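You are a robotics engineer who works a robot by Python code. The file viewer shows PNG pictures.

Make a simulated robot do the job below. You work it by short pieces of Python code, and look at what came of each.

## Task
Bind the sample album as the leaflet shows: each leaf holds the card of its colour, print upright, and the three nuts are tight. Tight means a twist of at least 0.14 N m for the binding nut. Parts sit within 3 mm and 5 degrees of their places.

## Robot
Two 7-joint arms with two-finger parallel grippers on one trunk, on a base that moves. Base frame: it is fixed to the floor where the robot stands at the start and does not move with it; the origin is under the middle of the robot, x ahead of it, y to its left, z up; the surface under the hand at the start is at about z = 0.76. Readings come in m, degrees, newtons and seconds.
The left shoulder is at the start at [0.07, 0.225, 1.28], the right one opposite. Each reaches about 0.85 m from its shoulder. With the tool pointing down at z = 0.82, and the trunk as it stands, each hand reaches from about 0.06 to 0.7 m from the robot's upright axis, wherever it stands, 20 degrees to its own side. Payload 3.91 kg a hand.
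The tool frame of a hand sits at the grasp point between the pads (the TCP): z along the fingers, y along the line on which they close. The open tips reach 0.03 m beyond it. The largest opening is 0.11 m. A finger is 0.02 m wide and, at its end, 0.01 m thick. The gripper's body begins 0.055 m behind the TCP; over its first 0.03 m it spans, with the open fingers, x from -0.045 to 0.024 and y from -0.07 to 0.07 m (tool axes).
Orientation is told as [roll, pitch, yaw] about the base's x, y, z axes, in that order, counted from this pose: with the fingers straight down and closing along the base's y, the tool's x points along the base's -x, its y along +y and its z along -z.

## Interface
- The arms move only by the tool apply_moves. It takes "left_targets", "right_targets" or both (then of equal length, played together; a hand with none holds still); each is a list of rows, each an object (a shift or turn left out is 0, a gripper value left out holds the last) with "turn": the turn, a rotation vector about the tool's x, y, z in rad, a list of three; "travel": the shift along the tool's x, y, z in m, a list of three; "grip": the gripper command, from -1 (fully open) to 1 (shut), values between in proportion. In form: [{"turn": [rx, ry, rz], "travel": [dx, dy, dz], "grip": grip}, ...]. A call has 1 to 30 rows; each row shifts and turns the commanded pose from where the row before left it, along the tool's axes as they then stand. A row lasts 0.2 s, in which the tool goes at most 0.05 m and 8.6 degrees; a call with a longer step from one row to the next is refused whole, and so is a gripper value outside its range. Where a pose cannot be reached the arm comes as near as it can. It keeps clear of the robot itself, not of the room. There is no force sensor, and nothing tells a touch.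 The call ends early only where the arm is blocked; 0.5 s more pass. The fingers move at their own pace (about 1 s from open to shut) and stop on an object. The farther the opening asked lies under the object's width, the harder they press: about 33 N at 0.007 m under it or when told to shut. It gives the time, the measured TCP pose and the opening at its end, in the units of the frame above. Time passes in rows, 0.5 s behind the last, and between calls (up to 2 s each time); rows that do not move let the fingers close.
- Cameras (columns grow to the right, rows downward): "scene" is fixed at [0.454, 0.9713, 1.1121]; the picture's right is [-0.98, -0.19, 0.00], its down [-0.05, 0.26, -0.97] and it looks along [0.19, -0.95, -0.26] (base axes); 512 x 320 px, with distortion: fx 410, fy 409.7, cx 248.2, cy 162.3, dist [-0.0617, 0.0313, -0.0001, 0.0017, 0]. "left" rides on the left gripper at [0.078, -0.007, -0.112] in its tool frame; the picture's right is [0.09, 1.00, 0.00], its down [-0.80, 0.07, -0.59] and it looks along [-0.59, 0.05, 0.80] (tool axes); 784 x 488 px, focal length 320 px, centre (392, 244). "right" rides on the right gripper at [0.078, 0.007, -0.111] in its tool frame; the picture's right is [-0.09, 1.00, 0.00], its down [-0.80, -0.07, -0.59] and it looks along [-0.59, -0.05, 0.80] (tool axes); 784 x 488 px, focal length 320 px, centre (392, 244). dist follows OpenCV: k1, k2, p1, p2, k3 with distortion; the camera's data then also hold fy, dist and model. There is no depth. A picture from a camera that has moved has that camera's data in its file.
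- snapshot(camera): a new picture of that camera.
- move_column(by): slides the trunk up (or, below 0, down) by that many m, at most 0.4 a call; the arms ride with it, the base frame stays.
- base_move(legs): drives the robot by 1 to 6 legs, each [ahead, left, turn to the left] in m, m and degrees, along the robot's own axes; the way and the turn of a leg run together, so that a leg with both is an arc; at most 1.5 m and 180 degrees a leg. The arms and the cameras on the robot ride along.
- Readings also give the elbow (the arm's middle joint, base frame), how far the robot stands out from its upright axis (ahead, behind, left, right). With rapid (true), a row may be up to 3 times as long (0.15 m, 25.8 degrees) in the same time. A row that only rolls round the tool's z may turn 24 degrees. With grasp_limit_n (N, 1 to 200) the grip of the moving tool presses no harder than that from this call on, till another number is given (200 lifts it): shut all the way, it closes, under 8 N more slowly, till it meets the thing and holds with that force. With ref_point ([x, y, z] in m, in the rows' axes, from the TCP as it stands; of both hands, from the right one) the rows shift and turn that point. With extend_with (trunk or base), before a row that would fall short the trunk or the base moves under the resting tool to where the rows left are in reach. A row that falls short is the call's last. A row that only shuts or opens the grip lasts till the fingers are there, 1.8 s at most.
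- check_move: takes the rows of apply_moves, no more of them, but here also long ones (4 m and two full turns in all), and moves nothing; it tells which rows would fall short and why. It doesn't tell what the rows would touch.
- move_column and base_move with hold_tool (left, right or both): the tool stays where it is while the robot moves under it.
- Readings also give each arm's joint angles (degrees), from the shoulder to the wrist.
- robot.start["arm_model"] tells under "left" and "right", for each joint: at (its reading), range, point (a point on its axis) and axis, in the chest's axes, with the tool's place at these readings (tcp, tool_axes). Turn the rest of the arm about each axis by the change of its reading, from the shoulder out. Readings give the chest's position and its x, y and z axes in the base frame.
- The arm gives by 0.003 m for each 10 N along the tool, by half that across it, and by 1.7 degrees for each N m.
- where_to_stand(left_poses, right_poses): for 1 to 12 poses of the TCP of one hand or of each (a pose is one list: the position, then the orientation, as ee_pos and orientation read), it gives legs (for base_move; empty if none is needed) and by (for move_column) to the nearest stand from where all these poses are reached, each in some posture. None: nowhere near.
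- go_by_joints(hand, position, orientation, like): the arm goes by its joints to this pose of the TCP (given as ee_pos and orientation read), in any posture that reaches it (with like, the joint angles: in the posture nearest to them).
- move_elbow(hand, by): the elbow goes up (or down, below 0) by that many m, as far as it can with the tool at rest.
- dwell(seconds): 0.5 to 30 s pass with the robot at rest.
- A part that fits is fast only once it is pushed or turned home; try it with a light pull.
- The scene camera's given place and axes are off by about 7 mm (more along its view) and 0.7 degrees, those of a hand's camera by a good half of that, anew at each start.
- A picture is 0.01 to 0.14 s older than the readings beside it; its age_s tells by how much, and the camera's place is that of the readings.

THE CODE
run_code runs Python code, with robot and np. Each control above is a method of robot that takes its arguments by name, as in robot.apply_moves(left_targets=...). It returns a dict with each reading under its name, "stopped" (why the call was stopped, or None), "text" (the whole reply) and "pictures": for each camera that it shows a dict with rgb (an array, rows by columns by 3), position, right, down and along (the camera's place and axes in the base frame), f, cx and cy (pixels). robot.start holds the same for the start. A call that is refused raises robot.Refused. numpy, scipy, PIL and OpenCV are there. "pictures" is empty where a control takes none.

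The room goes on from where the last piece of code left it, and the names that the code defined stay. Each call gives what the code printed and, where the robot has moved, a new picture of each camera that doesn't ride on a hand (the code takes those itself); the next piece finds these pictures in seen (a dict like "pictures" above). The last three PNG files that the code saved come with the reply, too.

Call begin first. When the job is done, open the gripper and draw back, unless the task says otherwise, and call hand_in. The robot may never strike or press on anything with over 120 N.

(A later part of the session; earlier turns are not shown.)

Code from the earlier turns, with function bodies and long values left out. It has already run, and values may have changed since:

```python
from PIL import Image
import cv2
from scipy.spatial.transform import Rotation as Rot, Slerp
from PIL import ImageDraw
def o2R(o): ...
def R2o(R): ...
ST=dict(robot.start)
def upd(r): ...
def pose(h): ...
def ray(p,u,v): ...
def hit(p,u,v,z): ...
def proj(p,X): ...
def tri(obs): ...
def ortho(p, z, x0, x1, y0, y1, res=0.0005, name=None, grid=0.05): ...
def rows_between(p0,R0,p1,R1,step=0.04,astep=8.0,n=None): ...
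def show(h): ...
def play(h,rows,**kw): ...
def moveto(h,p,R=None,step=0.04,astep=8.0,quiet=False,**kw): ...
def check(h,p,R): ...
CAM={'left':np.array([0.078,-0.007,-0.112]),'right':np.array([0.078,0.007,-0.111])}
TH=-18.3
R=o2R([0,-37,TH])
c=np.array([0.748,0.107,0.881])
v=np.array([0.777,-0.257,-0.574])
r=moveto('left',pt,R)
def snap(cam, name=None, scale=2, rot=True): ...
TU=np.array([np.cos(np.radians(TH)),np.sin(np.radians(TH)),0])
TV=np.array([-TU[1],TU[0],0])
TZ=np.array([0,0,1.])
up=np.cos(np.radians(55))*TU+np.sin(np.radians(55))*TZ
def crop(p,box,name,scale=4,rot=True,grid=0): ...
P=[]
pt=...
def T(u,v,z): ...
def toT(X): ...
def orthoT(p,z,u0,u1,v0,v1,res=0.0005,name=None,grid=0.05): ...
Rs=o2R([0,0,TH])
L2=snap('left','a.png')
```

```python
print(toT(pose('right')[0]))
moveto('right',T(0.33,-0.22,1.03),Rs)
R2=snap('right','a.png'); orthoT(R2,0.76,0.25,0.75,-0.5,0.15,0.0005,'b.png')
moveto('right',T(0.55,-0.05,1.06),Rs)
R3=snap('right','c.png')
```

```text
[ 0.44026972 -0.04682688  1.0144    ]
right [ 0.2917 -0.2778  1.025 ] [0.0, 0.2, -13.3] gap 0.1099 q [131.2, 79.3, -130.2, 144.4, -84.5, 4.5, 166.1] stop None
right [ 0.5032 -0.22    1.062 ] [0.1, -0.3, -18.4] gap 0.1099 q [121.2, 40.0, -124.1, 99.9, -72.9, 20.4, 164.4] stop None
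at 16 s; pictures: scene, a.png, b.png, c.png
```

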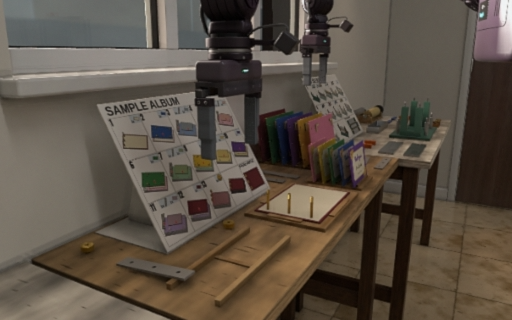

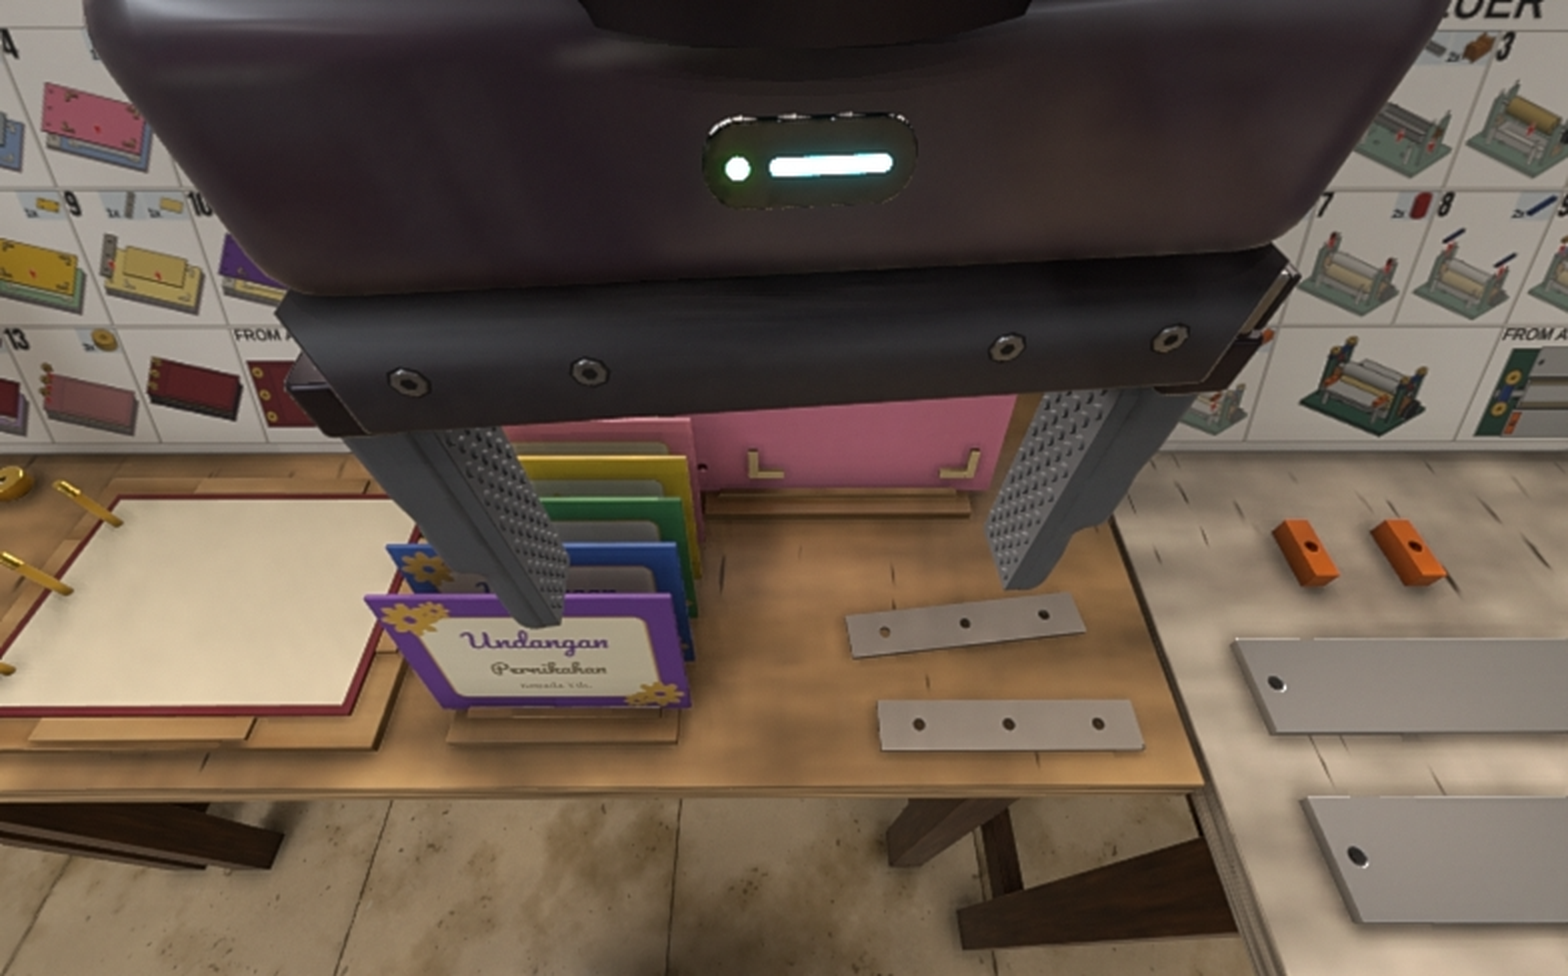

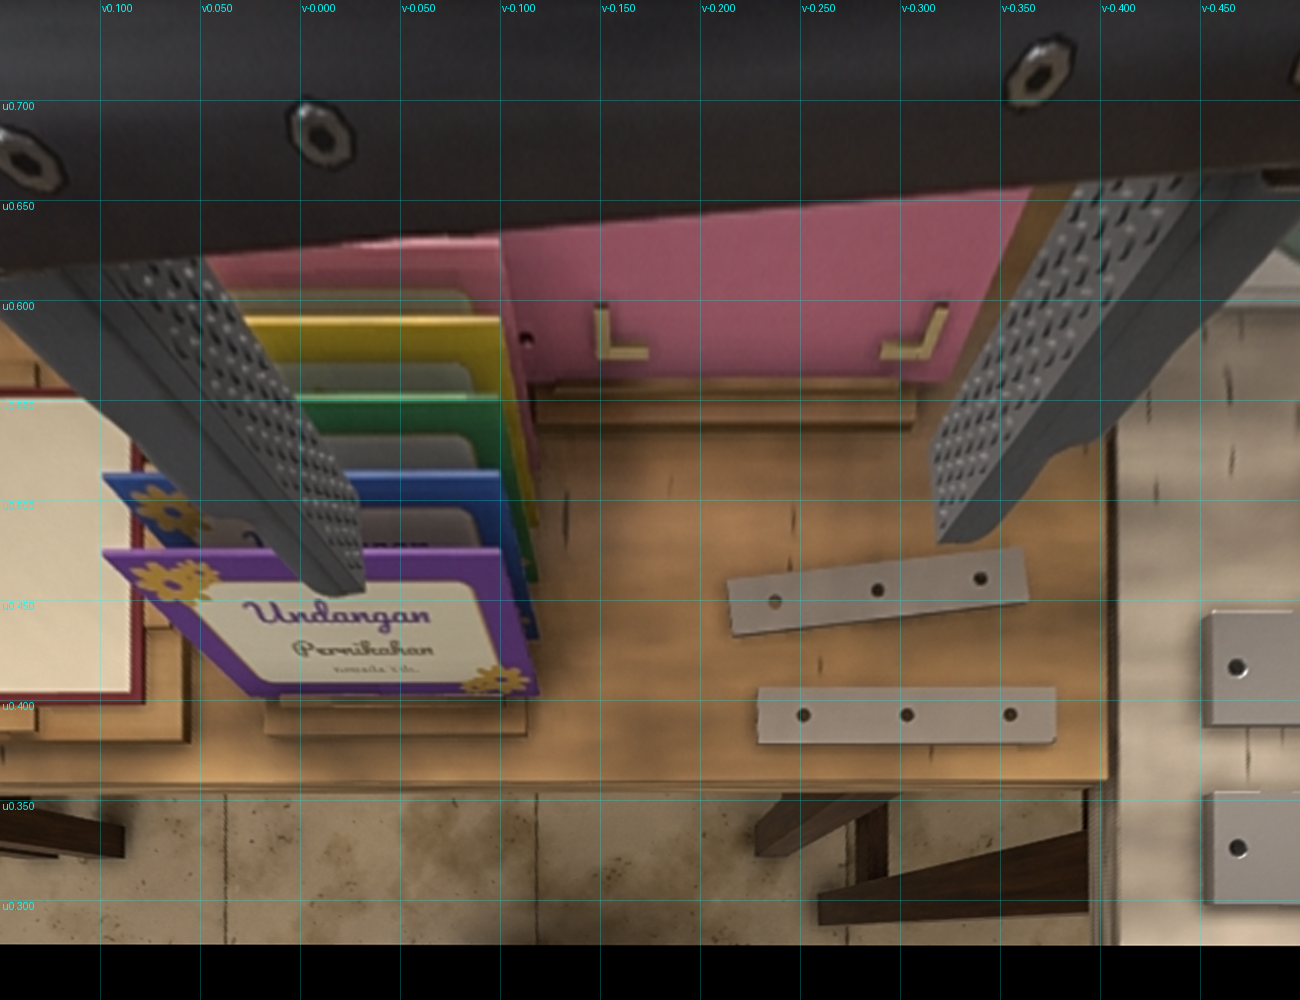

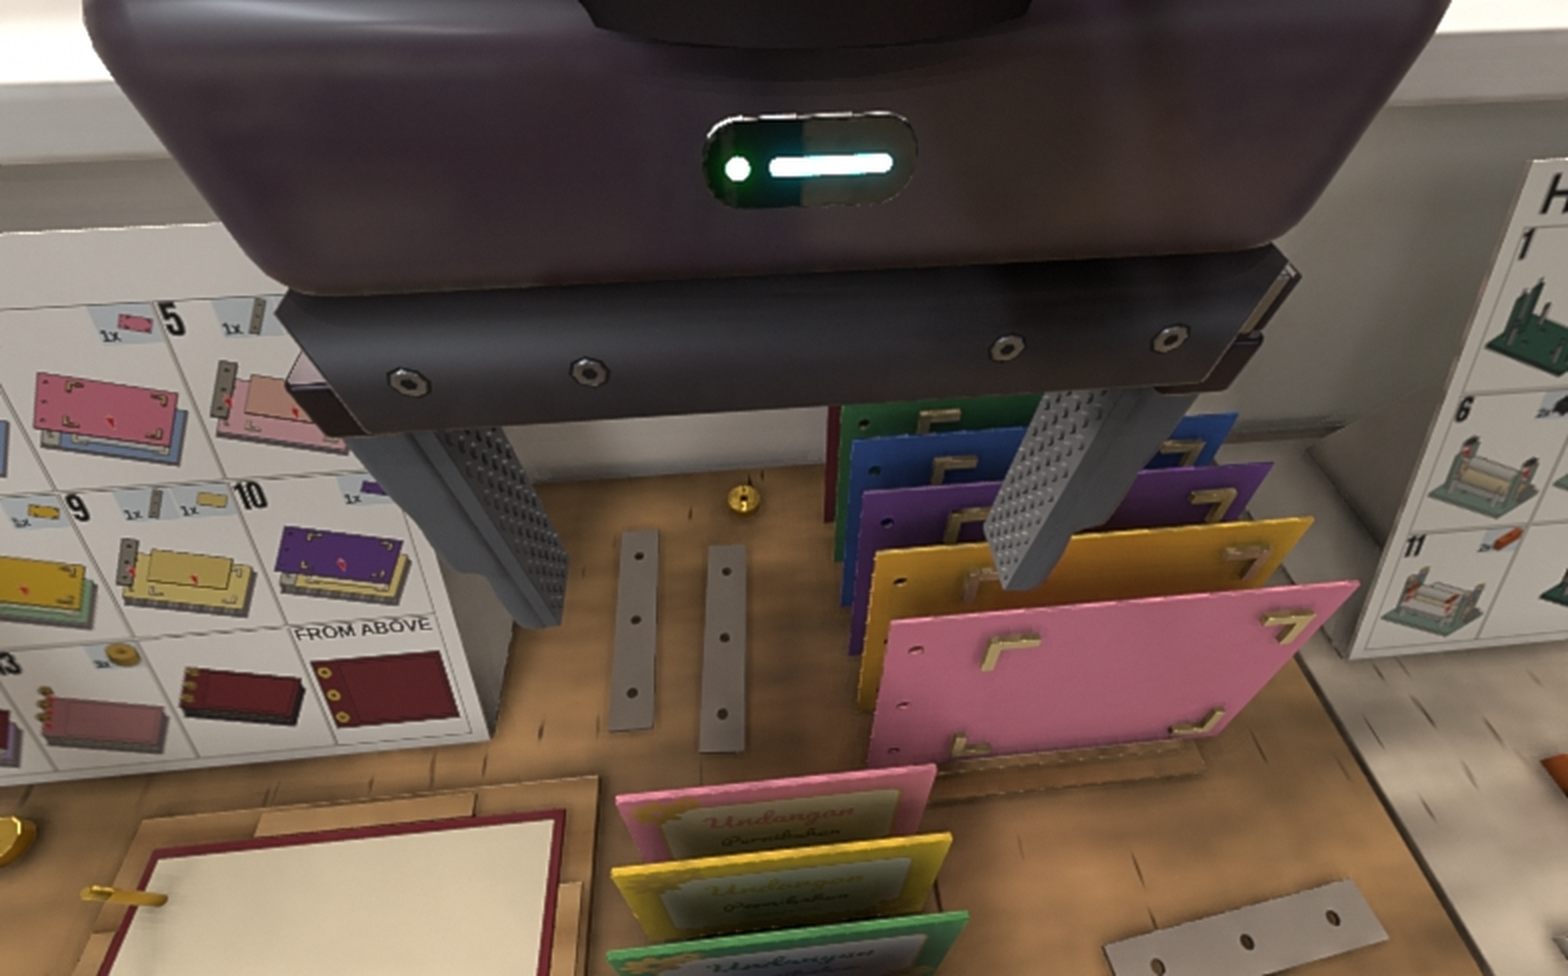

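```python
AM=robot.start['arm_model']
def fk(h,q,chest=None,axes=None,allpts=False):
    m=AM[h]; Rm=np.eye(3); t=np.zeros(3); pts=[]; axs=[]
    for i in range(7):
        a=np.array(m['axis'][i]); a=a/np.linalg.norm(a); p=np.array(m['point'][i])
        pts.append(Rm@p+t); axs.append(Rm@a)
        Ri=Rot.from_rotvec(a*np.radians(q[i]-m['at'][i])).as_matrix()
        t=Rm@(p-Ri@p)+t; Rm=Rm@Ri
    P=Rm@np.array(m['tcp'])+t; Rt=Rm@np.array(m['tool_axes']).T
    if chest is None: chest=np.array(ST['chest position']); axes=np.array(ST['chest axes']).T
    P=chest+axes@P; Rt=axes@Rt
    if allpts: return P,Rt,np.array([chest+axes@p for p in pts]),np.array([axes@a for a in axs])
    return P,Rt
for h in('left','right'):
    P,Rt,pts,axs=fk(h,ST[h+'_joint angles'],allpts=True); print(P,R2o(Rt),ST[h+'_ee_pos'],ST[h+'_orientation']); 
    print(np.round(fk(h,[0]*7,np.zeros(3),np.eye(3),True)[2],3)); print(np.round(fk(h,[0]*7,np.zeros(3),np.eye(3),True)[3],2)); print(np.round(fk(h,[0]*7,np.zeros(3),np.eye(3))[1],2),fk(h,[0]*7,np.zeros(3),np.eye(3))[0])
def moveto(h,p,R=None,step=0.04,astep=8.0,quiet=False,**kw):
    p0,R0=pose(h); p=np.array(p,float)
    if R is None: R=R0
    r=play(h,rows_between(p0,R0,p,R,step,astep),**kw)
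    p1,R1=pose(h); e=np.linalg.norm(p1-p); a=np.degrees(np.linalg.norm(Rot.from_matrix(R1.T@R).as_rotvec()))
    if e>0.006 or a>2:
        print('SHORT',h,round(e,4),round(a,1)); print(r['text']); raise RuntimeError('short')
    if not quiet: show(h)
    return r
def show(h):
    print(h,'T',np.round(toT(ST[h+'_ee_pos']),4),ST[h+'_orientation'],'gap',ST[h+'_finger_gap'],'q',ST[h+'_joint angles'],'stop',ST['stopped'])
```

```text
[0.59859963 0.38244593 1.00371141] [  0.13838427  -0.267004   -18.19642939] [0.6015, 0.383, 1.0006] [0.0, 0.0, -18.1]
[[ 0.064  0.155  0.   ]
 [ 0.064  0.225  0.   ]
 [ 0.065  0.225 -0.09 ]
 [ 0.086  0.225 -0.299]
 [ 0.067  0.225 -0.584]
 [ 0.067  0.225 -0.659]
 [ 0.067  0.225 -0.714]]
[[ 0. -1.  0.]
 [ 1.  0.  0.]
 [-0.  0.  1.]
 [ 0. -1.  0.]
 [ 1.  0.  0.]
 [ 0. -1.  0.]
 [-0.  0.  1.]]
[[-1. -0.  0.]
 [-0.  1. -0.]
 [-0. -0. -1.]] [ 0.06809089  0.22505783 -0.84947444]
[ 0.50024044 -0.21942549  1.06405917] [  0.17760034  -0.50773406 -18.38987384] [0.5032, -0.22, 1.062] [0.1, -0.3, -18.4]
[[ 0.064 -0.155  0.   ]
 [ 0.064 -0.225  0.001]
 [ 0.065 -0.225 -0.09 ]
 [ 0.086 -0.225 -0.299]
 [ 0.067 -0.225 -0.584]
 [ 0.067 -0.225 -0.659]
 [ 0.067 -0.225 -0.714]]
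[[ 0. -1.  0.]
 [-1. -0. -0.]
 [ 0. -0. -1.]
 [-0. -1.  0.]
 [-1.  0. -0.]
 [-0. -1. -0.]
 [ 0.  0. -1.]]
[[-1.  0.  0.]
 [ 0.  1.  0.]
 [-0.  0. -1.]] [ 0.0680626  -0.22481958 -0.849458  ]
at 16 s; pictures: none, as the robot has not moved
```

```python
from scipy.optimize import least_squares
def fkfast(h,q):
    m=AMn[h]; Rm=np.eye(3); t=np.zeros(3); pts=np.zeros((7,3)); axs=np.zeros((7,3))
    for i in range(7):
        a=m['axis'][i]; p=m['point'][i]; pts[i]=Rm@p+t; axs[i]=Rm@a
        th=np.radians(q[i]-m['at'][i]); K=m['K'][i]; Ri=np.eye(3)+np.sin(th)*K+(1-np.cos(th))*K@K
        t=Rm@(p-Ri@p)+t; Rm=Rm@Ri
    return Rm@m['tcp']+t,Rm@m['ta'],pts,axs
AMn={}
for h in AM:
    m=AM[h]; ax=np.array(m['axis']); ax/=np.linalg.norm(ax,axis=1)[:,None]
    AMn[h]=dict(axis=ax,point=np.array(m['point']),at=np.array(m['at']),tcp=np.array(m['tcp']),ta=np.array(m['tool_axes']).T,rng=np.array(m['range']),K=[np.array([[0,-a[2],a[1]],[a[2],0,-a[0]],[-a[1],a[0],0]]) for a in ax])
def ik1(h,p,R,q0,chest,axes,w=0.02):
    m=AMn[h]; lo,hi=m['rng'].T; mid=(lo+hi)/2; half=(hi-lo)/2
    pc=axes.T@(p-chest); Rc=axes.T@R
    def f(q):
        P,Rt,_,_=fkfast(h,q)
        return np.r_[(P-pc)*100,Rot.from_matrix(Rt@Rc.T).as_rotvec()*20,w*((q-mid)/half)**4]
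    s=least_squares(f,np.clip(q0,lo+.1,hi-.1),bounds=(lo,hi),x_scale=50,max_nfev=60)
    return s.x,np.linalg.norm(s.fun[:6])
def iks(h,p,R,chest=None,axes=None,n=12):
    if chest is None: chest=np.array(ST['chest position']); axes=np.array(ST['chest axes']).T
    m=AMn[h]; lo,hi=m['rng'].T; out=[]; rs=np.random.RandomState(0)
    for i in range(n):
        q,e=ik1(h,np.array(p),R,rs.uniform(lo,hi),chest,axes)
        if e<0.1 and not any(np.abs(q-o[1]).max()<15 for o in out):
            el=chest+axes@fkfast(h,q)[2][3]
            out.append((round(float(np.minimum(q-lo,hi-q).min()),1),np.round(q),np.round(toT(el),2)))
    return sorted(out,key=lambda o:-o[0])
moveto('left',[0.45,0.33,1.08],o2R([0,0,0]))
moveto('right',[0.43,-0.2,1.08],o2R([0,0,0]))
r=upd(robot.base_move(legs=[[0,0,TH]])); print(r['text'])
```

```text
left T [0.3221 0.4527 1.0798] [0.3, -0.2, 0.0] gap 0.11 q [129.7, 61.2, -127.3, 108.5, -83.0, 16.1, 132.3] stop None
right T [ 0.4709 -0.0554  1.0791] [-0.3, -0.2, 0.2] gap 0.1099 q [126.9, 45.2, -122.1, 117.3, -74.6, 19.8, 157.3] stop None
t: 20.1
left_ee_pos: [0.5278, 0.1685, 1.0808]
left_orientation: [0.4, 0.2, -18.5]
left_finger_gap: 0.11
left_joint angles: [129.5, 61.0, -127.3, 108.3, -82.9, 16.2, 132.1]
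left_elbow: [0.3434, 0.3895, 1.3737]
right_ee_pos: [0.3444, -0.3282, 1.0802]
right_orientation: [-0.1, -0.1, -18.3]
right_finger_gap: 0.1099
right_joint angles: [126.9, 45.3, -122.1, 117.3, -74.6, 19.9, 157.4]
right_elbow: [0.107, -0.4856, 1.4058]
trunk travel left (down, up): [-0.776, 0.164]
robot x, y, heading: [0.0031, 0.001, -18.4]
stands out: [0.501, 0.265, 0.556, 0.504]
chest position: [0.0043, -0.0022, 1.2815]
chest axes: [[0.9486, -0.3165, -0.0038], [0.3165, 0.9486, 0.001], [0.0033, -0.0022, 1.0]]
at 20 s; pictures: scene
```

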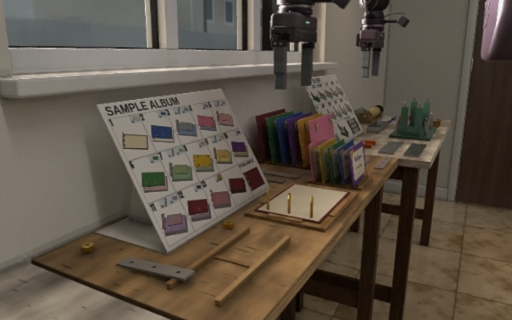

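```python
def RT(roll,pitch,yaw): return Rot.from_euler('z',TH,degrees=True).as_matrix()@o2R([roll,pitch,yaw])
CAL=[]
def calshot(h,u,v,z,o):
    try: moveto(h,T(u,v,z),RT(*o))
    except RuntimeError: pass
    p=snap(h); p['hand']=h; p['tcp']=pose(h); CAL.append(p); return p
for u,v,z,o in [(0.45,0.32,1.0,(0,0,0)),(0.48,0.32,0.90,(0,-10,0)),(0.5,0.36,0.93,(0,-10,-35)),(0.5,0.40,0.92,(-10,-5,-70)),(0.52,0.34,0.92,(0,-35,-30)),(0.52,0.28,0.95,(0,-40,0)),(0.52,0.2,0.92,(0,-25,30)),(0.50,0.18,0.92,(10,-10,60)),(0.52,0.22,0.95,(20,-20,15)),(0.52,0.3,0.97,(-20,-20,-10)),(0.53,0.25,0.89,(0,-15,0))]:
    calshot('left',u,v,z,o)
def sheet(ps,name,cols=3,rot=True):
    W,H=784,300
    im=Image.new('RGB',(W*cols,H*((len(ps)+cols-1)//cols)))
    for i,p in enumerate(ps): im.paste(Image.fromarray(p['rgb'][:H]).rotate(180),((i%cols)*W,(i//cols)*H))
    im.save(name)
sheet(CAL,'a.png')
```

```text
left T [0.4509 0.3233 0.999 ] [-0.1, 0.0, -18.5] gap 0.11 q [119.2, 60.2, -130.3, 107.5, -72.0, 9.1, 133.5] stop None
left T [0.4801 0.3196 0.9004] [0.2, -10.0, -18.0] gap 0.11 q [99.3, 60.8, -124.6, 102.8, -55.4, -7.9, 130.0] stop None
left T [0.4999 0.3589 0.9289] [-0.1, -9.8, -53.6] gap 0.11 q [103.6, 64.7, -123.7, 95.5, -58.2, 4.7, 85.3] stop None
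left T [0.4995 0.4017 0.9202] [-9.9, -5.5, -88.0] gap 0.11 q [99.2, 53.5, -125.8, 72.7, -68.2, 23.9, 39.2] stop None
left T [0.5203 0.3392 0.9189] [0.0, -34.8, -48.2] gap 0.11 q [85.5, 78.2, -112.5, 103.2, -29.1, -2.2, 80.9] stop None
left T [0.5193 0.2792 0.9503] [0.3, -40.2, -18.7] gap 0.11 q [82.2, 72.0, -107.9, 117.3, -31.9, -37.7, 116.6] stop None
left T [0.52   0.2003 0.9204] [-0.2, -24.8, 11.6] gap 0.11 q [65.0, 40.6, -79.1, 98.0, -83.4, -44.2, 173.1] stop None
SHORT left 0.0286 37.6
t: 30.5
left_ee_pos: [0.5568, 0.0267, 0.9204]
left_orientation: [-0.2, -24.8, 11.5]
left_finger_gap: 0.11
left_joint angles: [65.0, 40.6, -79.2, 98.0, -83.3, -44.2, 173.0]
left_elbow: [0.4013, 0.2929, 1.1867]
left hand out of reach, approached as far as the arm can: row 1 (row 1: joint 5, 7 at its end (1 is at the shoulder); short by 0.006 m and 8.0 degrees)
right_ee_pos: [0.3454, -0.3262, 1.0795]
right_orientation: [-0.2, 0.0, -18.3]
right_finger_gap: 0.1099
right_joint angles: [126.5, 45.1, -122.6, 117.4, -73.9, 19.4, 157.6]
right_elbow: [0.1101, -0.4868, 1.4062]
left joints allow a turn about the tool's z of: [360.0, 0.0]
trunk travel left (down, up): [-0.779, 0.161]
robot x, y, heading: [0.0031, 0.001, -18.4]
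stands out: [0.57, 0.265, 0.477, 0.502]
chest position: [0.0052, -0.0026, 1.2855]
chest axes: [[0.9489, -0.3157, -0.0042], [0.3157, 0.9489, 0.0002], [0.0039, -0.0015, 1.0]]
SHORT left 0.034 19.2
t: 30.9
left_ee_pos: [0.558, 0.0281, 0.9212]
left_orientation: [1.1, -24.8, 10.4]
left_finger_gap: 0.11
left_joint angles: [65.5, 40.2, -79.3, 97.4, -84.3, -44.0, 172.6]
left_elbow: [0.4039, 0.2918, 1.1874]
left hand out of reach, approached as far as the arm can: row 1 (row 1: joint 5, 7 at its end (1 is at the shoulder); short by 0.01 m and 6.0 degrees)
right_ee_pos: [0.3454, -0.3262, 1.0794]
right_orientation: [-0.2, 0.0, -18.3]
right_finger_gap: 0.1099
right_joint angles: [126.5, 45.1, -122.6, 117.4, -73.9, 19.4, 157.6]
right_elbow: [0.1101, -0.4868, 1.4062]
left joints allow a turn about the tool's z of: [360.0, 0.0]
trunk travel left (down, up): [-0.779, 0.161]
robot x, y, heading: [0.0031, 0.001, -18.4]
stands out: [0.571, 0.265, 0.475, 0.502]
chest position: [0.0052, -0.0027, 1.2855]
chest axes: [[0.9488, -0.3157, -0.0043], [0.3157, 0.9489, 0.0002], [0.004, -0.0016, 1.0]]
left T [0.5219 0.3008 0.9695] [-19.9, -19.9, -28.4] gap 0.11 q [62.6, 70.1, -70.2, 96.3, -61.3, 5.7, 99.7] stop None
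left T [0.5288 0.2496 0.8914] [-0.1, -15.2, -18.4] gap 0.11 q [65.2, 52.1, -81.1, 93.9, -66.6, -25.0, 124.7] stop None
at 34 s; pictures: scene
```

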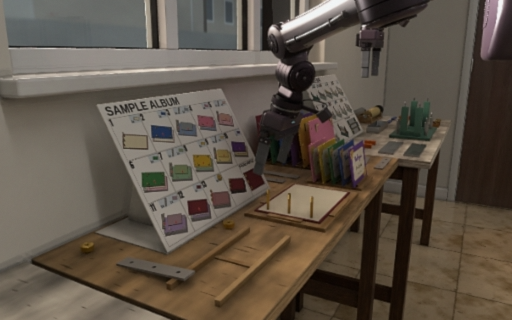

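```python
for u,v,z,o in [(0.5,0.40,0.95,(0,0,-60)),(0.5,0.42,0.92,(0,0,-100)),(0.52,0.40,0.93,(0,0,-140)),(0.56,0.33,0.94,(0,0,-180)),(0.54,0.28,0.90,(0,0,-215)),(0.54,0.3,0.96,(0,0,-250))]:
    calshot('left',u,v,z,o)
def sheet(ps,name,cols=3,sc=0.66):
    W,H=int(784*sc),int(300*sc)
    im=Image.new('RGB',(W*cols,H*((len(ps)+cols-1)//cols)))
    for i,p in enumerate(ps): im.paste(Image.fromarray(p['rgb'][:300]).rotate(180).resize((W,H)),((i%cols)*W,(i//cols)*H))
    im.save(name)
sheet(CAL,'a.png')
```

```text
left T [0.4988 0.4015 0.9486] [0.0, 0.0, -78.3] gap 0.11 q [84.5, 62.7, -94.8, 82.9, -79.9, -1.2, 50.2] stop None
left T [0.5004 0.4183 0.9202] [-0.1, -0.1, -118.1] gap 0.11 q [88.1, 61.3, -106.9, 79.5, -71.5, 2.3, 9.0] stop None
left T [0.5211 0.4012 0.9307] [0.0, -0.1, -158.5] gap 0.11 q [93.0, 56.6, -112.5, 77.6, -70.5, 5.7, -28.5] stop None
left T [0.5595 0.3288 0.9399] [-0.1, -0.1, 161.8] gap 0.11 q [95.6, 44.6, -114.5, 73.7, -71.2, 9.3, -60.1] stop None
left T [0.5403 0.2798 0.9005] [-0.1, 0.1, 126.9] gap 0.11 q [96.3, 40.5, -122.7, 80.8, -62.2, 8.7, -83.4] stop None
left T [0.5409 0.2999 0.9601] [-0.1, 0.2, 91.6] gap 0.11 q [107.1, 43.2, -127.7, 84.9, -64.9, 14.4, -119.2] stop None
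at 45 s; pictures: scene, a.png
```

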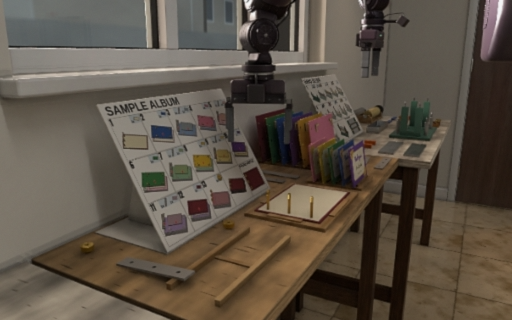

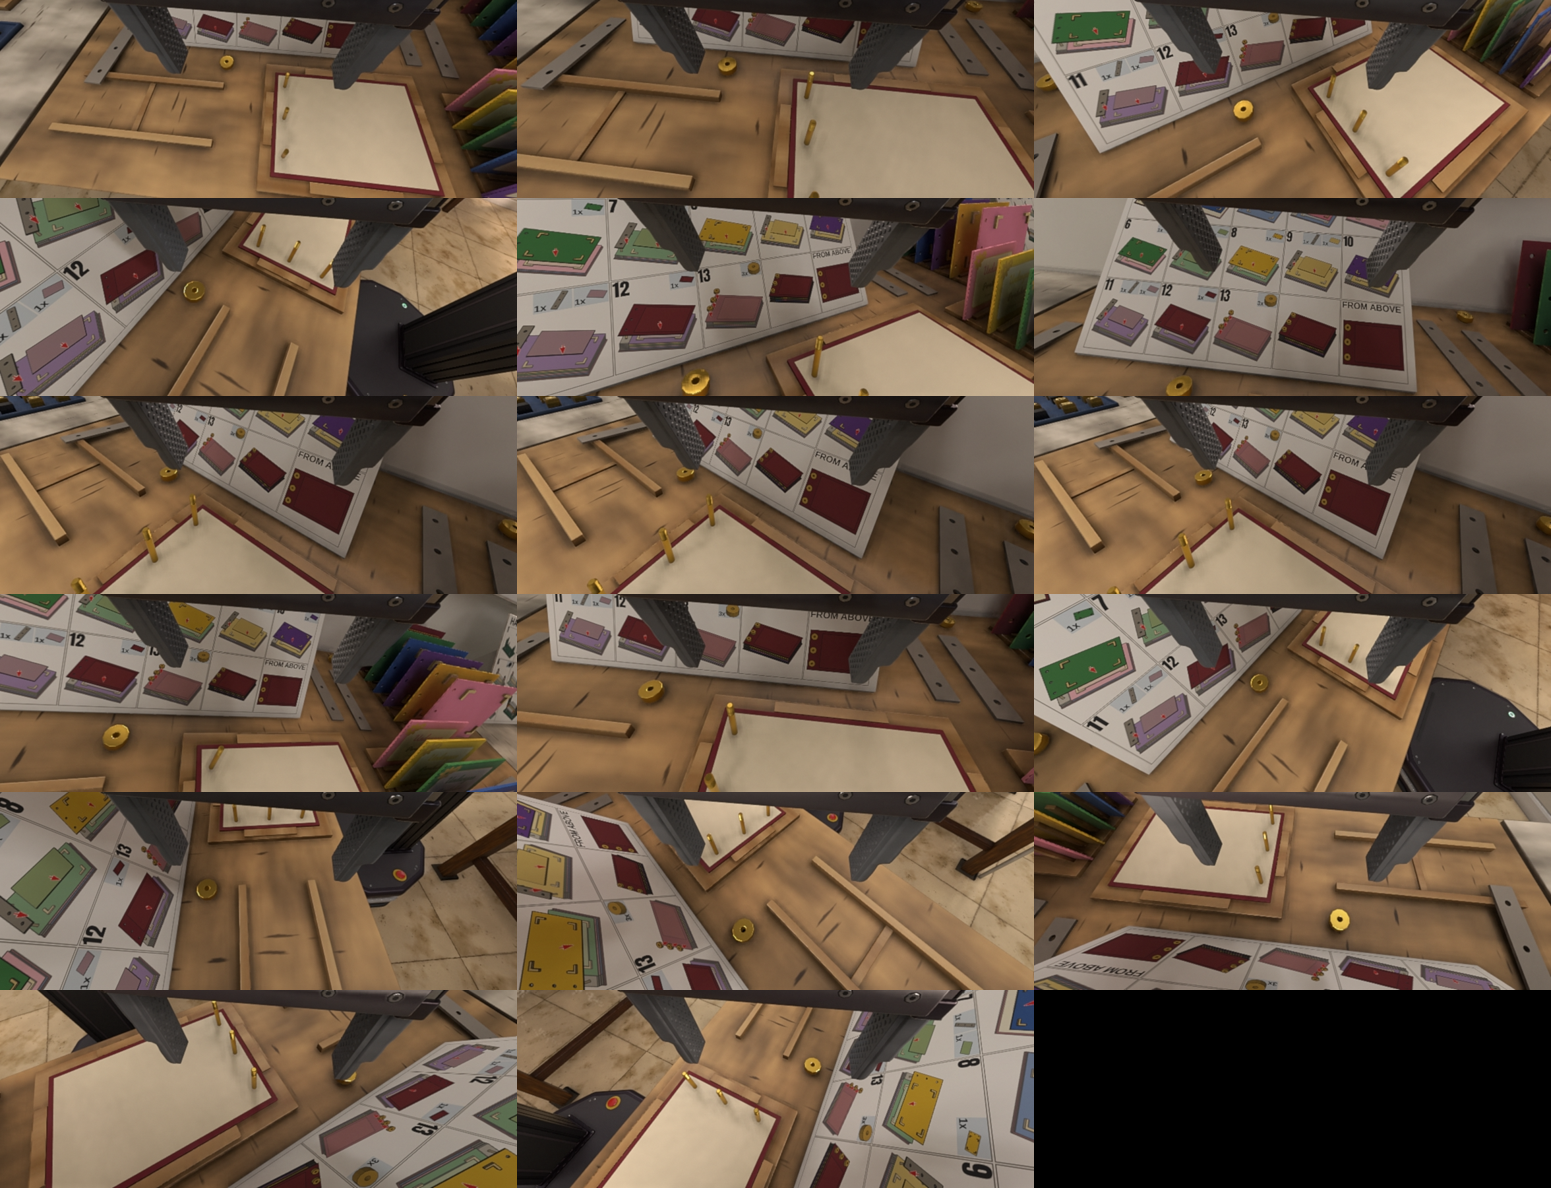

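```python
moveto('left',T(0.42,0.48,1.03),RT(0,0,-180))
moveto('right',T(0.48,0.0,1.04),RT(0,0,0))
n0=len(CAL)
for u,v,z,o in [(0.48,0.12,1.0,(0,0,0)),(0.52,0.17,0.95,(0,-25,0)),(0.52,0.17,0.97,(0,-40,10)),(0.5,0.18,0.92,(0,-10,30)),(0.5,0.15,0.96,(10,-10,60)),(0.5,0.19,0.93,(0,0,90)),(0.52,0.19,0.92,(0,0,130)),(0.54,0.19,0.95,(0,0,180)),(0.53,0.19,0.92,(0,0,220)),(0.52,0.2,0.95,(0,0,260))]:
    calshot('right',u,v,z,o)
sheet(CAL[n0:],'a.png')
```

```text
left T [0.4193 0.4803 1.0281] [-0.2, -0.2, 161.8] gap 0.11 q [134.7, 78.7, -139.0, 96.0, -84.3, 7.0, -75.7] stop None
right T [0.479  0.     1.0411] [-0.2, 0.0, -18.3] gap 0.1099 q [112.9, 8.4, -114.2, 90.4, -69.3, 22.3, 171.1] stop None
right T [0.4801 0.122  0.9993] [0.2, 0.0, -18.2] gap 0.1099 q [104.7, -14.3, -114.8, 66.6, -68.7, 23.9, 172.2] stop None
right T [0.5186 0.1679 0.9496] [-0.3, -25.1, -18.2] gap 0.1099 q [90.0, -20.3, -108.5, 59.1, -69.9, -15.6, 170.4] stop None
right T [0.5205 0.1698 0.9697] [0.3, -39.7, -8.3] gap 0.1099 q [86.1, -11.5, -103.2, 74.6, -65.2, -39.0, 162.1] stop None
right T [0.5019 0.1801 0.9216] [-0.3, -10.2, 11.5] gap 0.1099 q [81.1, -20.5, -98.9, 46.4, -71.8, -8.6, 126.7] stop None
right T [0.4985 0.1499 0.9587] [10.1, -10.2, 41.6] gap 0.1099 q [85.4, -9.1, -95.8, 55.4, -72.2, 8.2, 94.4] stop None
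SHORT right 0.0275 18.6
t: 59.3
left_ee_pos: [0.5486, 0.3249, 1.0287]
left_orientation: [-0.3, -0.2, 161.7]
left_finger_gap: 0.11
left_joint angles: [136.5, 78.6, -140.4, 96.7, -84.6, 7.2, -75.2]
left_elbow: [0.2871, 0.4496, 1.3208]
right_ee_pos: [0.5278, 0.0027, 0.9469]
right_orientation: [5.4, -6.5, 54.8]
right_finger_gap: 0.1099
right_joint angles: [87.0, -20.6, -103.5, 41.6, -73.7, 13.5, 80.8]
right_elbow: [0.2957, -0.1998, 1.2621]
right hand out of reach, approached as far as the arm can: row 3 (row 3: the arm would meet the robot's body; short by 0.009 m and 6.0 degrees)
right joints allow a turn about the tool's z of: [70.0, -60.0]
trunk travel left (down, up): [-0.775, 0.165]
robot x, y, heading: [0.0031, 0.001, -18.4]
stands out: [0.573, 0.265, 0.585, 0.292]
chest position: [0.0055, 0.0012, 1.2782]
chest axes: [[0.9488, -0.3157, -0.004], [0.3157, 0.9488, -0.0029], [0.0048, 0.0015, 1.0]]
SHORT right 0.0403 55.8
t: 60.0
left_ee_pos: [0.5486, 0.3251, 1.0286]
left_orientation: [-0.2, -0.2, 161.7]
left_finger_gap: 0.11
left_joint angles: [136.5, 78.6, -140.4, 96.7, -84.6, 7.2, -75.2]
left_elbow: [0.2871, 0.4496, 1.3208]
right_ee_pos: [0.5262, 0.0021, 0.9457]
right_orientation: [5.0, -6.7, 56.2]
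right_finger_gap: 0.1099
right_joint angles: [87.0, -20.3, -103.7, 42.2, -73.4, 13.5, 79.7]
right_elbow: [0.2928, -0.2054, 1.2632]
right hand out of reach, approached as far as the arm can: row 1 (row 1: the arm would meet the robot's body; short by 0.004 m and 6.0 degrees)
right joints allow a turn about the tool's z of: [10.0, -30.0]
trunk travel left (down, up): [-0.775, 0.165]
robot x, y, heading: [0.0031, 0.001, -18.4]
stands out: [0.573, 0.265, 0.585, 0.292]
chest position: [0.0057, 0.0025, 1.2795]
chest axes: [[0.9488, -0.3157, -0.004], [0.3157, 0.9489, -0.0031], [0.0048, 0.0017, 1.0]]
SHORT right 0.047 105.4
t: 60.4
left_ee_pos: [0.5487, 0.325, 1.0286]
left_orientation: [-0.3, -0.2, 161.7]
left_finger_gap: 0.11
left_joint angles: [136.5, 78.6, -140.4, 96.7, -84.6, 7.2, -75.2]
left_elbow: [0.2871, 0.4496, 1.3208]
right_ee_pos: [0.5264, 0.0021, 0.9458]
right_orientation: [5.0, -6.7, 56.2]
right_finger_gap: 0.1099
right_joint angles: [87.0, -20.4, -103.7, 42.1, -73.4, 13.5, 79.7]
right_elbow: [0.2942, -0.2079, 1.2597]
right hand out of reach, approached as far as the arm can: row 1 (row 1: the arm would meet the robot's body; short by 0.003 m and 8.0 degrees)
right joints allow a turn about the tool's z of: [0.0, -20.0]
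trunk travel left (down, up): [-0.775, 0.165]
robot x, y, heading: [0.0031, 0.001, -18.4]
stands out: [0.573, 0.265, 0.585, 0.292]
chest position: [0.0057, 0.0024, 1.2795]
chest axes: [[0.9488, -0.3157, -0.004], [0.3157, 0.9488, -0.003], [0.0048, 0.0016, 1.0]]
SHORT right 0.0463 145.3
t: 60.6
left_ee_pos: [0.5487, 0.3251, 1.0286]
left_orientation: [-0.3, -0.2, 161.7]
left_finger_gap: 0.11
left_joint angles: [136.5, 78.6, -140.4, 96.7, -84.6, 7.2, -75.2]
left_elbow: [0.2871, 0.4496, 1.3208]
right_ee_pos: [0.5263, 0.0021, 0.9458]
right_orientation: [5.0, -6.7, 56.2]
right_finger_gap: 0.1099
right_joint angles: [87.0, -20.4, -103.7, 42.1, -73.4, 13.5, 79.7]
right_elbow: [0.2942, -0.2079, 1.2597]
right hand out of reach, approached as far as the arm can: row 1 (row 1: the arm would meet the robot's body; short by 0.002 m and 8.0 degrees)
right joints allow a turn about the tool's z of: [10.0, -30.0]
trunk travel left (down, up): [-0.775, 0.165]
robot x, y, heading: [0.0031, 0.001, -18.4]
stands out: [0.573, 0.265, 0.585, 0.292]
chest position: [0.0057, 0.0024, 1.2795]
chest axes: [[0.9488, -0.3157, -0.004], [0.3157, 0.9488, -0.003], [0.0048, 0.0016, 1.0]]
SHORT right 0.0331 154.8
t: 61.5
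left_ee_pos: [0.5488, 0.3252, 1.0287]
left_orientation: [-0.2, -0.1, 161.7]
left_finger_gap: 0.11
left_joint angles: [136.4, 78.7, -140.1, 96.7, -84.8, 7.2, -75.3]
left_elbow: [0.2867, 0.4488, 1.3206]
right_ee_pos: [0.531, 0.0056, 0.948]
right_orientation: [5.8, -5.3, 36.2]
right_finger_gap: 0.1099
right_joint angles: [87.1, -21.1, -103.4, 41.5, -73.2, 12.1, 99.7]
right_elbow: [0.2939, -0.2015, 1.2581]
right hand out of reach, approached as far as the arm can: row 3 (row 3: the arm would meet the robot's body; short by 0.001 m and 4.0 degrees)
right joints allow a turn about the tool's z of: [50.0, -60.0]
trunk travel left (down, up): [-0.775, 0.165]
robot x, y, heading: [0.0031, 0.001, -18.4]
stands out: [0.568, 0.265, 0.585, 0.292]
chest position: [0.0061, 0.0021, 1.279]
chest axes: [[0.9488, -0.3157, -0.0041], [0.3157, 0.9488, -0.0032], [0.0049, 0.0017, 1.0]]
at 62 s; pictures: scene, a.png
```

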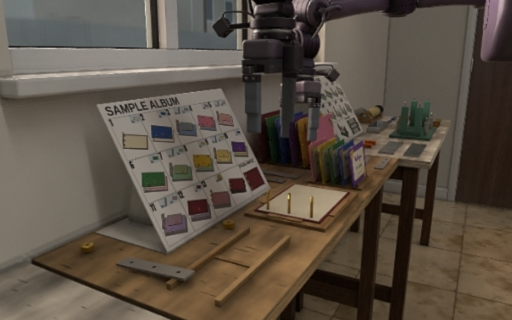

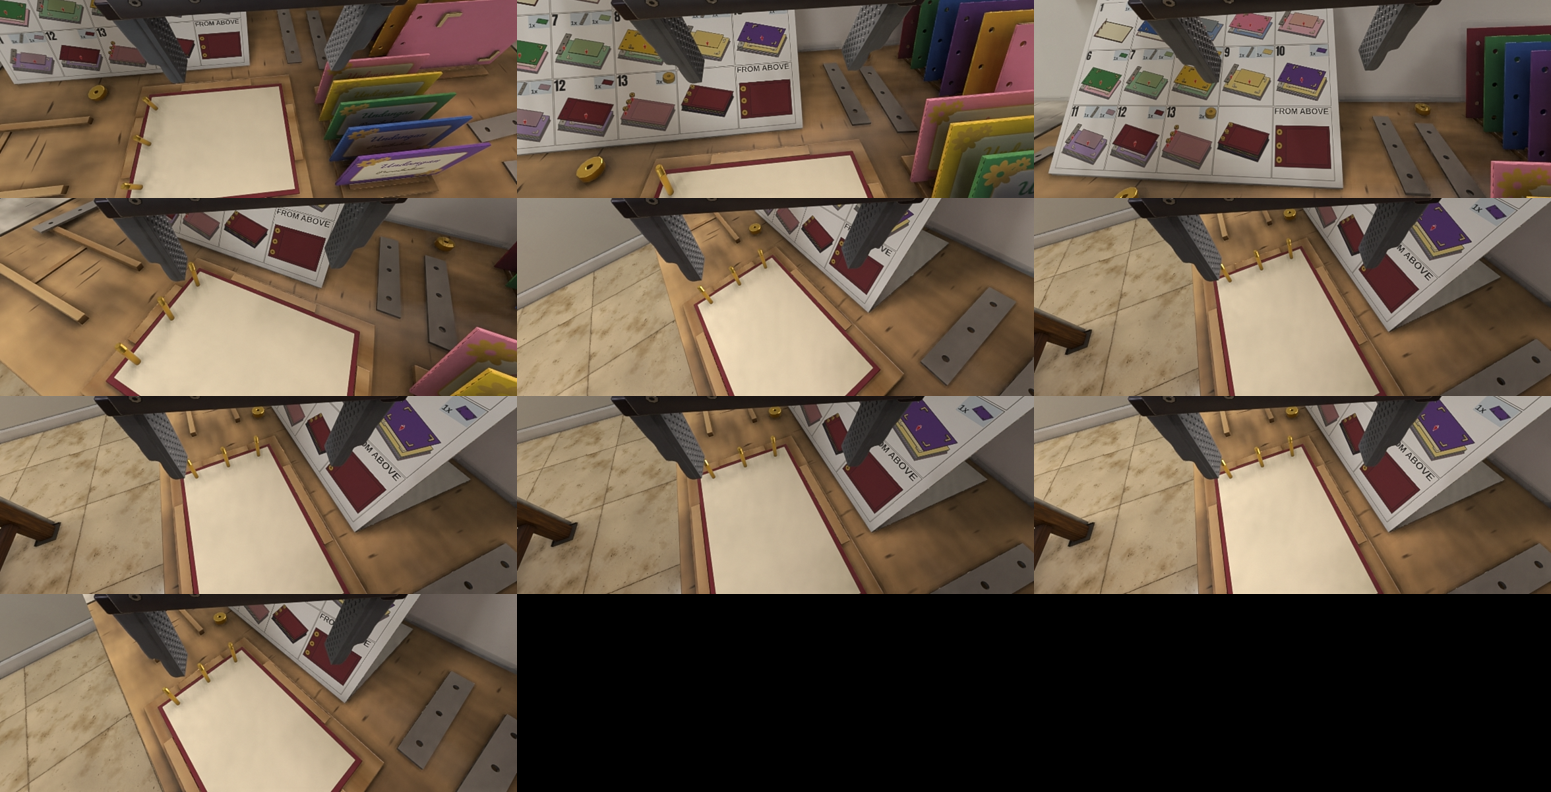

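```python
moveto('right',T(0.47,0.0,1.04),RT(0,0,60))
moveto('right',T(0.45,-0.1,1.04),RT(0,0,90))
r=upd(robot.base_move(legs=[[0.0,0.13,0]])); print(ST['robot x, y, heading'],ST['stopped'])
n1=len(CAL)
def moveto(h,p,R=None,step=0.04,astep=8.0,quiet=False,**kw):
    p0,R0=pose(h); p=np.array(p,float)
    if R is None: R=R0
    r=play(h,rows_between(p0,R0,p,R,step,astep),**kw)
    p1,R1=pose(h); e=np.linalg.norm(p1-p); a=np.degrees(np.linalg.norm(Rot.from_matrix(R1.T@R).as_rotvec()))
    if e>0.006 or a>2:
        show(h); print('SHORT',h,round(e,4),round(a,1),[l for l in r['text'].split('\n') if 'reach' in l or 'block' in l or 'short' in l]); raise RuntimeError('short')
    if not quiet: show(h)
    return r
for u,v,z,o in [(0.48,0.16,1.0,(0,0,90)),(0.5,0.2,0.92,(0,0,90)),(0.52,0.22,0.92,(0,0,130)),(0.54,0.22,0.95,(0,0,180)),(0.53,0.25,0.92,(0,0,220)),(0.52,0.24,0.95,(0,0,260))]:
    calshot('right',u,v,z,o)
sheet(CAL[n1:],'a.png')
```

```text
right T [ 4.6970e-01 -1.0000e-03  1.0392e+00] [0.0, 0.1, 41.8] gap 0.1099 q [110.5, 10.3, -111.0, 92.5, -71.8, 19.1, 111.2] stop None
right T [ 0.4505 -0.0996  1.0389] [0.1, 0.0, 71.5] gap 0.1099 q [117.0, 27.3, -118.0, 108.1, -68.2, 17.8, 78.5] stop None
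[0.0414, 0.122, -18.4] None
right T [0.4817 0.1611 1.0014] [0.1, 0.0, 71.5] gap 0.1099 q [107.9, 2.4, -115.6, 84.6, -66.6, 19.8, 82.4] stop None
right T [0.4987 0.2014 0.9216] [-0.1, -0.2, 72.0] gap 0.1099 q [97.2, -8.7, -121.6, 67.9, -61.2, 18.1, 79.0] stop None
right T [0.5224 0.2204 0.9189] [0.0, 0.1, 111.8] gap 0.1099 q [93.2, -14.4, -120.3, 54.5, -65.3, 19.7, 32.3] stop None
right T [0.5384 0.2171 0.9502] [0.1, 0.3, 161.6] gap 0.1099 q [97.4, -15.8, -123.3, 52.7, -64.6, 26.2, -17.7] stop None
right T [0.532  0.2415 0.9279] [-0.1, -0.1, -170.6] gap 0.1099 q [94.5, -21.1, -126.1, 46.4, -63.2, 28.2, -44.8] stop None
SHORT right 0.0117 12.3 ["right hand out of reach, approached as far as the arm can: row 5 (row 5: the arm would meet the robot's body; short by 0.006 m and 5.0 degrees)"]
right T [0.5208 0.2386 0.9509] [0.0, 0.0, -118.3] gap 0.1099 q [98.7, -18.1, -123.7, 54.3, -63.5, 27.2, -93.7] stop None
at 78 s; pictures: scene, a.png
```

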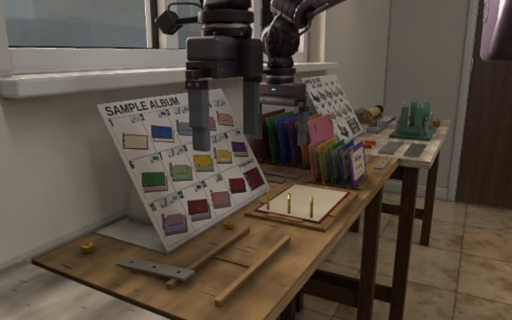

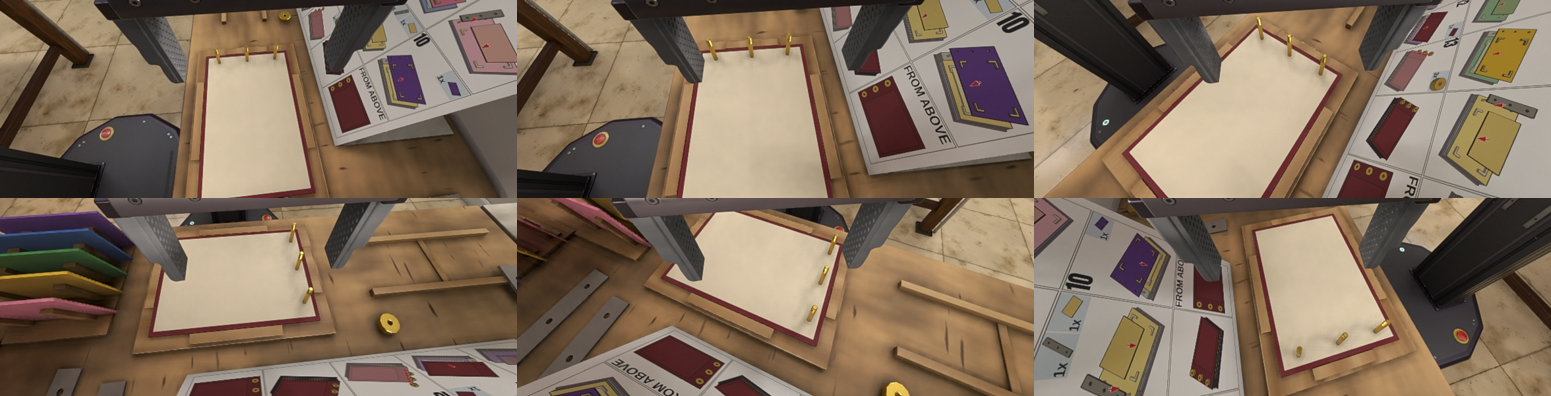

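```python
import pickle
pickle.dump(CAL,open('cal.pkl','wb'))
def gmask(h):
    ims=np.array([cv2.cvtColor(p['rgb'],cv2.COLOR_RGB2GRAY) for p in CAL if p['hand']==h],float)
    m=np.full((488,784),255,np.uint8)
    if h=='left':
        polys=[[(0,0),(1568,0),(1568,480),(1250,480),(1160,600),(1070,670),(1000,660),(995,560),(1060,450),(520,410),(585,530),(560,615),(500,610),(420,540),(300,400),(0,400)]]
    else:
        polys=[[(0,0),(1568,0),(1568,410),(1210,410),(1140,540),(1050,605),(990,600),(975,520),(1030,410),(520,440),(585,550),(575,645),(510,640),(420,570),(320,450),(0,450)]]
    for pl in polys:
        a=np.array(pl,float); a=np.c_[783.5-a[:,0]/2,487.5-a[:,1]/2]
        cv2.fillPoly(m,[a.astype(np.int32)],0)
    return m
MASK={h:gmask(h) for h in('left','right')}
# drop near duplicates
VIEWS=[]
for p in CAL:
    if not any(q['hand']==p['hand'] and np.linalg.norm(q['position']-p['position'])<0.01 and q['right']@p['right']>0.995 for q in VIEWS): VIEWS.append(p)
print(len(VIEWS))
def camR(p): 
    M=np.c_[p['right'],p['down'],p['along']]; U,_,Vt=np.linalg.svd(M); return U@Vt
def corrected(p,d):
    Rc=camR(p); q=dict(p); q['position']=p['position']+Rc@d[:3]; R2=Rc@Rot.from_rotvec(d[3:6]).as_matrix()
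    q['right'],q['down'],q['along']=R2.T; return q
sift=cv2.SIFT_create(contrastThreshold=0.02,enable_precise_upscale=True)
FE=[]
for p in VIEWS:
    g=cv2.cvtColor(p['rgb'],cv2.COLOR_RGB2GRAY); k,d=sift.detectAndCompute(g,MASK[p['hand']]); FE.append((np.array([x.pt for x in k]),d))
def rays(p,uv):
    d=p['along']+((uv[:,0]-p['cx'])/p['f'])[:,None]*p['right']+((uv[:,1]-p['cy'])/p['f'])[:,None]*p['down']; return d/np.linalg.norm(d,axis=1)[:,None]
def pairres(p,q,a,b):
    d1=rays(p,a);d2=rays(q,b);w=q['position']-p['position'];n=np.cross(d1,d2);nn=np.linalg.norm(n,axis=1)
    t1=np.einsum('ij,ij->i',np.cross(w,d2),n)/nn**2;t2=np.einsum('ij,ij->i',np.cross(w,d1),n)/nn**2
    return (n@w)/nn,t1,t2,p['position']+t1[:,None]*d1
bf=cv2.BFMatcher(); PM=[]
for i in range(len(VIEWS)):
    for j in range(i):
        ms=[m for m,n in bf.knnMatch(FE[i][1],FE[j][1],k=2) if m.distance<0.7*n.distance]
        if len(ms)<6: continue
        a=FE[i][0][[m.queryIdx for m in ms]];b=FE[j][0][[m.trainIdx for m in ms]]
        e,t1,t2,X=pairres(VIEWS[i],VIEWS[j],a,b); XT=toT(X)
        ok=(abs(e)<0.012)&(t1>0.1)&(t2>0.1)&(t1<0.6)&(t2<0.6)
        ok&=(abs(XT[:,2]-0.765)<0.025)|(abs((XT[:,0]-0.595)*np.sin(np.radians(57))-(XT[:,2]-0.76)*np.cos(np.radians(57)))<0.025)
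        if ok.sum()>=6: PM.append((i,j,a[ok],b[ok]))
print(len(PM),sum(len(x[2]) for x in PM))
def fres(x):
    V=[corrected(p,x[:6] if p['hand']=='left' else x[6:12]) for p in VIEWS]
    out=[]
    for i,j,a,b in PM:
        e,t1,t2,_=pairres(V[i],V[j],a,b); out.append(e/np.sqrt(t1**2+t2**2)*320)
    return np.concatenate(out)
print(np.median(abs(fres(np.zeros(12)))))
s=least_squares(fres,np.zeros(12),loss='cauchy',f_scale=0.7,x_scale=0.001)
print(np.median(abs(s.fun)),np.round(s.x[[0,1,2,6,7,8]]*1000,2),np.round(np.degrees(s.x[[3,4,5,9,10,11]]),2))
X0=s.x
```

```text
28
269 6659
0.8960879569904466
0.5203310373961194 [-2.17  4.1   1.52 -0.05  0.69 -7.74] [ 0.1   0.47 -0.49 -0.42  0.01 -0.02]
at 78 s; pictures: none, as the robot has not moved
```

```python
V=[corrected(p,X0[:6] if p['hand']=='left' else X0[6:]) for p in VIEWS]
allX=[]
for i,j,a,b in PM:
    e,t1,t2,X=pairres(V[i],V[j],a,b)
    if np.linalg.norm(V[i]['position']-V[j]['position'])>0.08: allX.append(toT(X[abs(e)<0.001]))
allX=np.concatenate(allX)
lf=allX[(allX[:,2]>0.775)&(allX[:,0]>0.59)]
A=np.c_[lf[:,2]-0.76,lf[:,1]-0.3,np.ones(len(lf))]
sl=least_squares(lambda c:A@c-lf[:,0],[0.6,0,0.59],loss='cauchy',f_scale=0.001); print('leaflet u=',sl.x,np.median(abs(sl.fun)),np.degrees(np.arctan(1/sl.x[0])))
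tb=allX[(allX[:,0]<0.58)&((allX[:,1]>0.33)|(allX[:,1]<0.04))]; print(len(tb),np.percentile(tb[:,2],[10,25,50,75,90]))
LFP=sl.x
def planeimg(p,O,E1,E2,n1,n2,res):
    I,J=np.meshgrid(np.arange(n1),np.arange(n2),indexing='ij')
    X=O+I[...,None]*res*E1+J[...,None]*res*E2
    uv=proj(p,X).astype(np.float32); zc=(X-p['position'])@p['along']
    g=cv2.cvtColor(p['rgb'],cv2.COLOR_RGB2GRAY)
    im=cv2.remap(g,uv[...,0],uv[...,1],cv2.INTER_CUBIC); m=cv2.remap(MASK[p['hand']],uv[...,0],uv[...,1],cv2.INTER_NEAREST); m[zc<0.05]=0
    J1=np.linalg.norm(np.gradient(uv,axis=0),axis=-1); J2=np.linalg.norm(np.gradient(uv,axis=1),axis=-1)
    m[np.minimum(J1,J2)<res/0.0018]=0
    return im,m,X
res=0.0005
O=T(LFP[2]+LFP[1]*(0.12-0.3),0.12,0.76); E1=T(LFP[0],0,1);E1/=np.linalg.norm(E1);E2=T(LFP[1],1,0);E2-=E1*(E2@E1);E2/=np.linalg.norm(E2)
PI=[planeimg(p,O,E1,E2,500,860,res) for p in V]
def lnorm(im):
    f=im.astype(np.float32); f=np.log(f+20); return cv2.GaussianBlur(f,(0,0),1.2)
st=np.array([np.where(m>0,im,np.nan) for im,m,_ in PI]); ref=np.nanmedian(st,0); ref=np.nan_to_num(ref,nan=128).astype(np.uint8)
Image.fromarray(ref[::-1,::-1]).save('a.png')
cs=cv2.goodFeaturesToTrack(ref,300,0.03,16,blockSize=9)[:,0].astype(int)
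OBS=[];PTS=[];w=16;sr=8;refn=lnorm(ref);PN=[lnorm(x[0]) for x in PI]
for cx,cy in cs:
    if not(w+sr<=cx<860-w-sr and w+sr<=cy<500-w-sr): continue
    t=refn[cy-w:cy+w+1,cx-w:cx+w+1]; ob=[]
    for k,(im,m,X) in enumerate(PI):
        if m[cy-w-sr:cy+w+sr+1,cx-w-sr:cx+w+sr+1].min()==0: continue
        r=cv2.matchTemplate(PN[k][cy-w-sr:cy+w+sr+1,cx-w-sr:cx+w+sr+1],t,cv2.TM_CCOEFF_NORMED)
        iy,ix=np.unravel_index(r.argmax(),r.shape)
        if r.max()<0.85 or iy in(0,2*sr) or ix in(0,2*sr): continue
        dy=0.5*(r[iy-1,ix]-r[iy+1,ix])/(r[iy-1,ix]-2*r[iy,ix]+r[iy+1,ix]);dx=0.5*(r[iy,ix-1]-r[iy,ix+1])/(r[iy,ix-1]-2*r[iy,ix]+r[iy,ix+1])
        Xp=O+(cy+iy-sr+dy)*res*E1+(cx+ix-sr+dx)*res*E2
        ob.append((k,len(PTS),*proj(V[k],Xp)))
    if len(ob)>=4: OBS+=ob; PTS.append(O+cy*res*E1+cx*res*E2)
OBS=np.array(OBS);PTS=np.array(PTS);print(len(PTS),len(OBS),np.bincount(OBS[:,0].astype(int)))
```

```text
leaflet u= [ 0.5691262  -0.01611432  0.59366766] 0.0013228272369284477 60.354661975892384
204 [0.75820401 0.7595724  0.7610866  0.76596029 0.77238895]
code15:27: RuntimeWarning: All-NaN slice encountered
  st=np.array([np.where(m>0,im,np.nan) for im,m,_ in PI]); ref=np.nanmedian(st,0); ref=np.nan_to_num(ref,nan=128).astype(np.uint8)
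126 1074 [ 23   7  46  22  83 108  33  79  28  43  30  43   6  34  22  44  84 115
  12   9  13  11  29  31  50  21  15  33]
at 78 s; pictures: a.png
```

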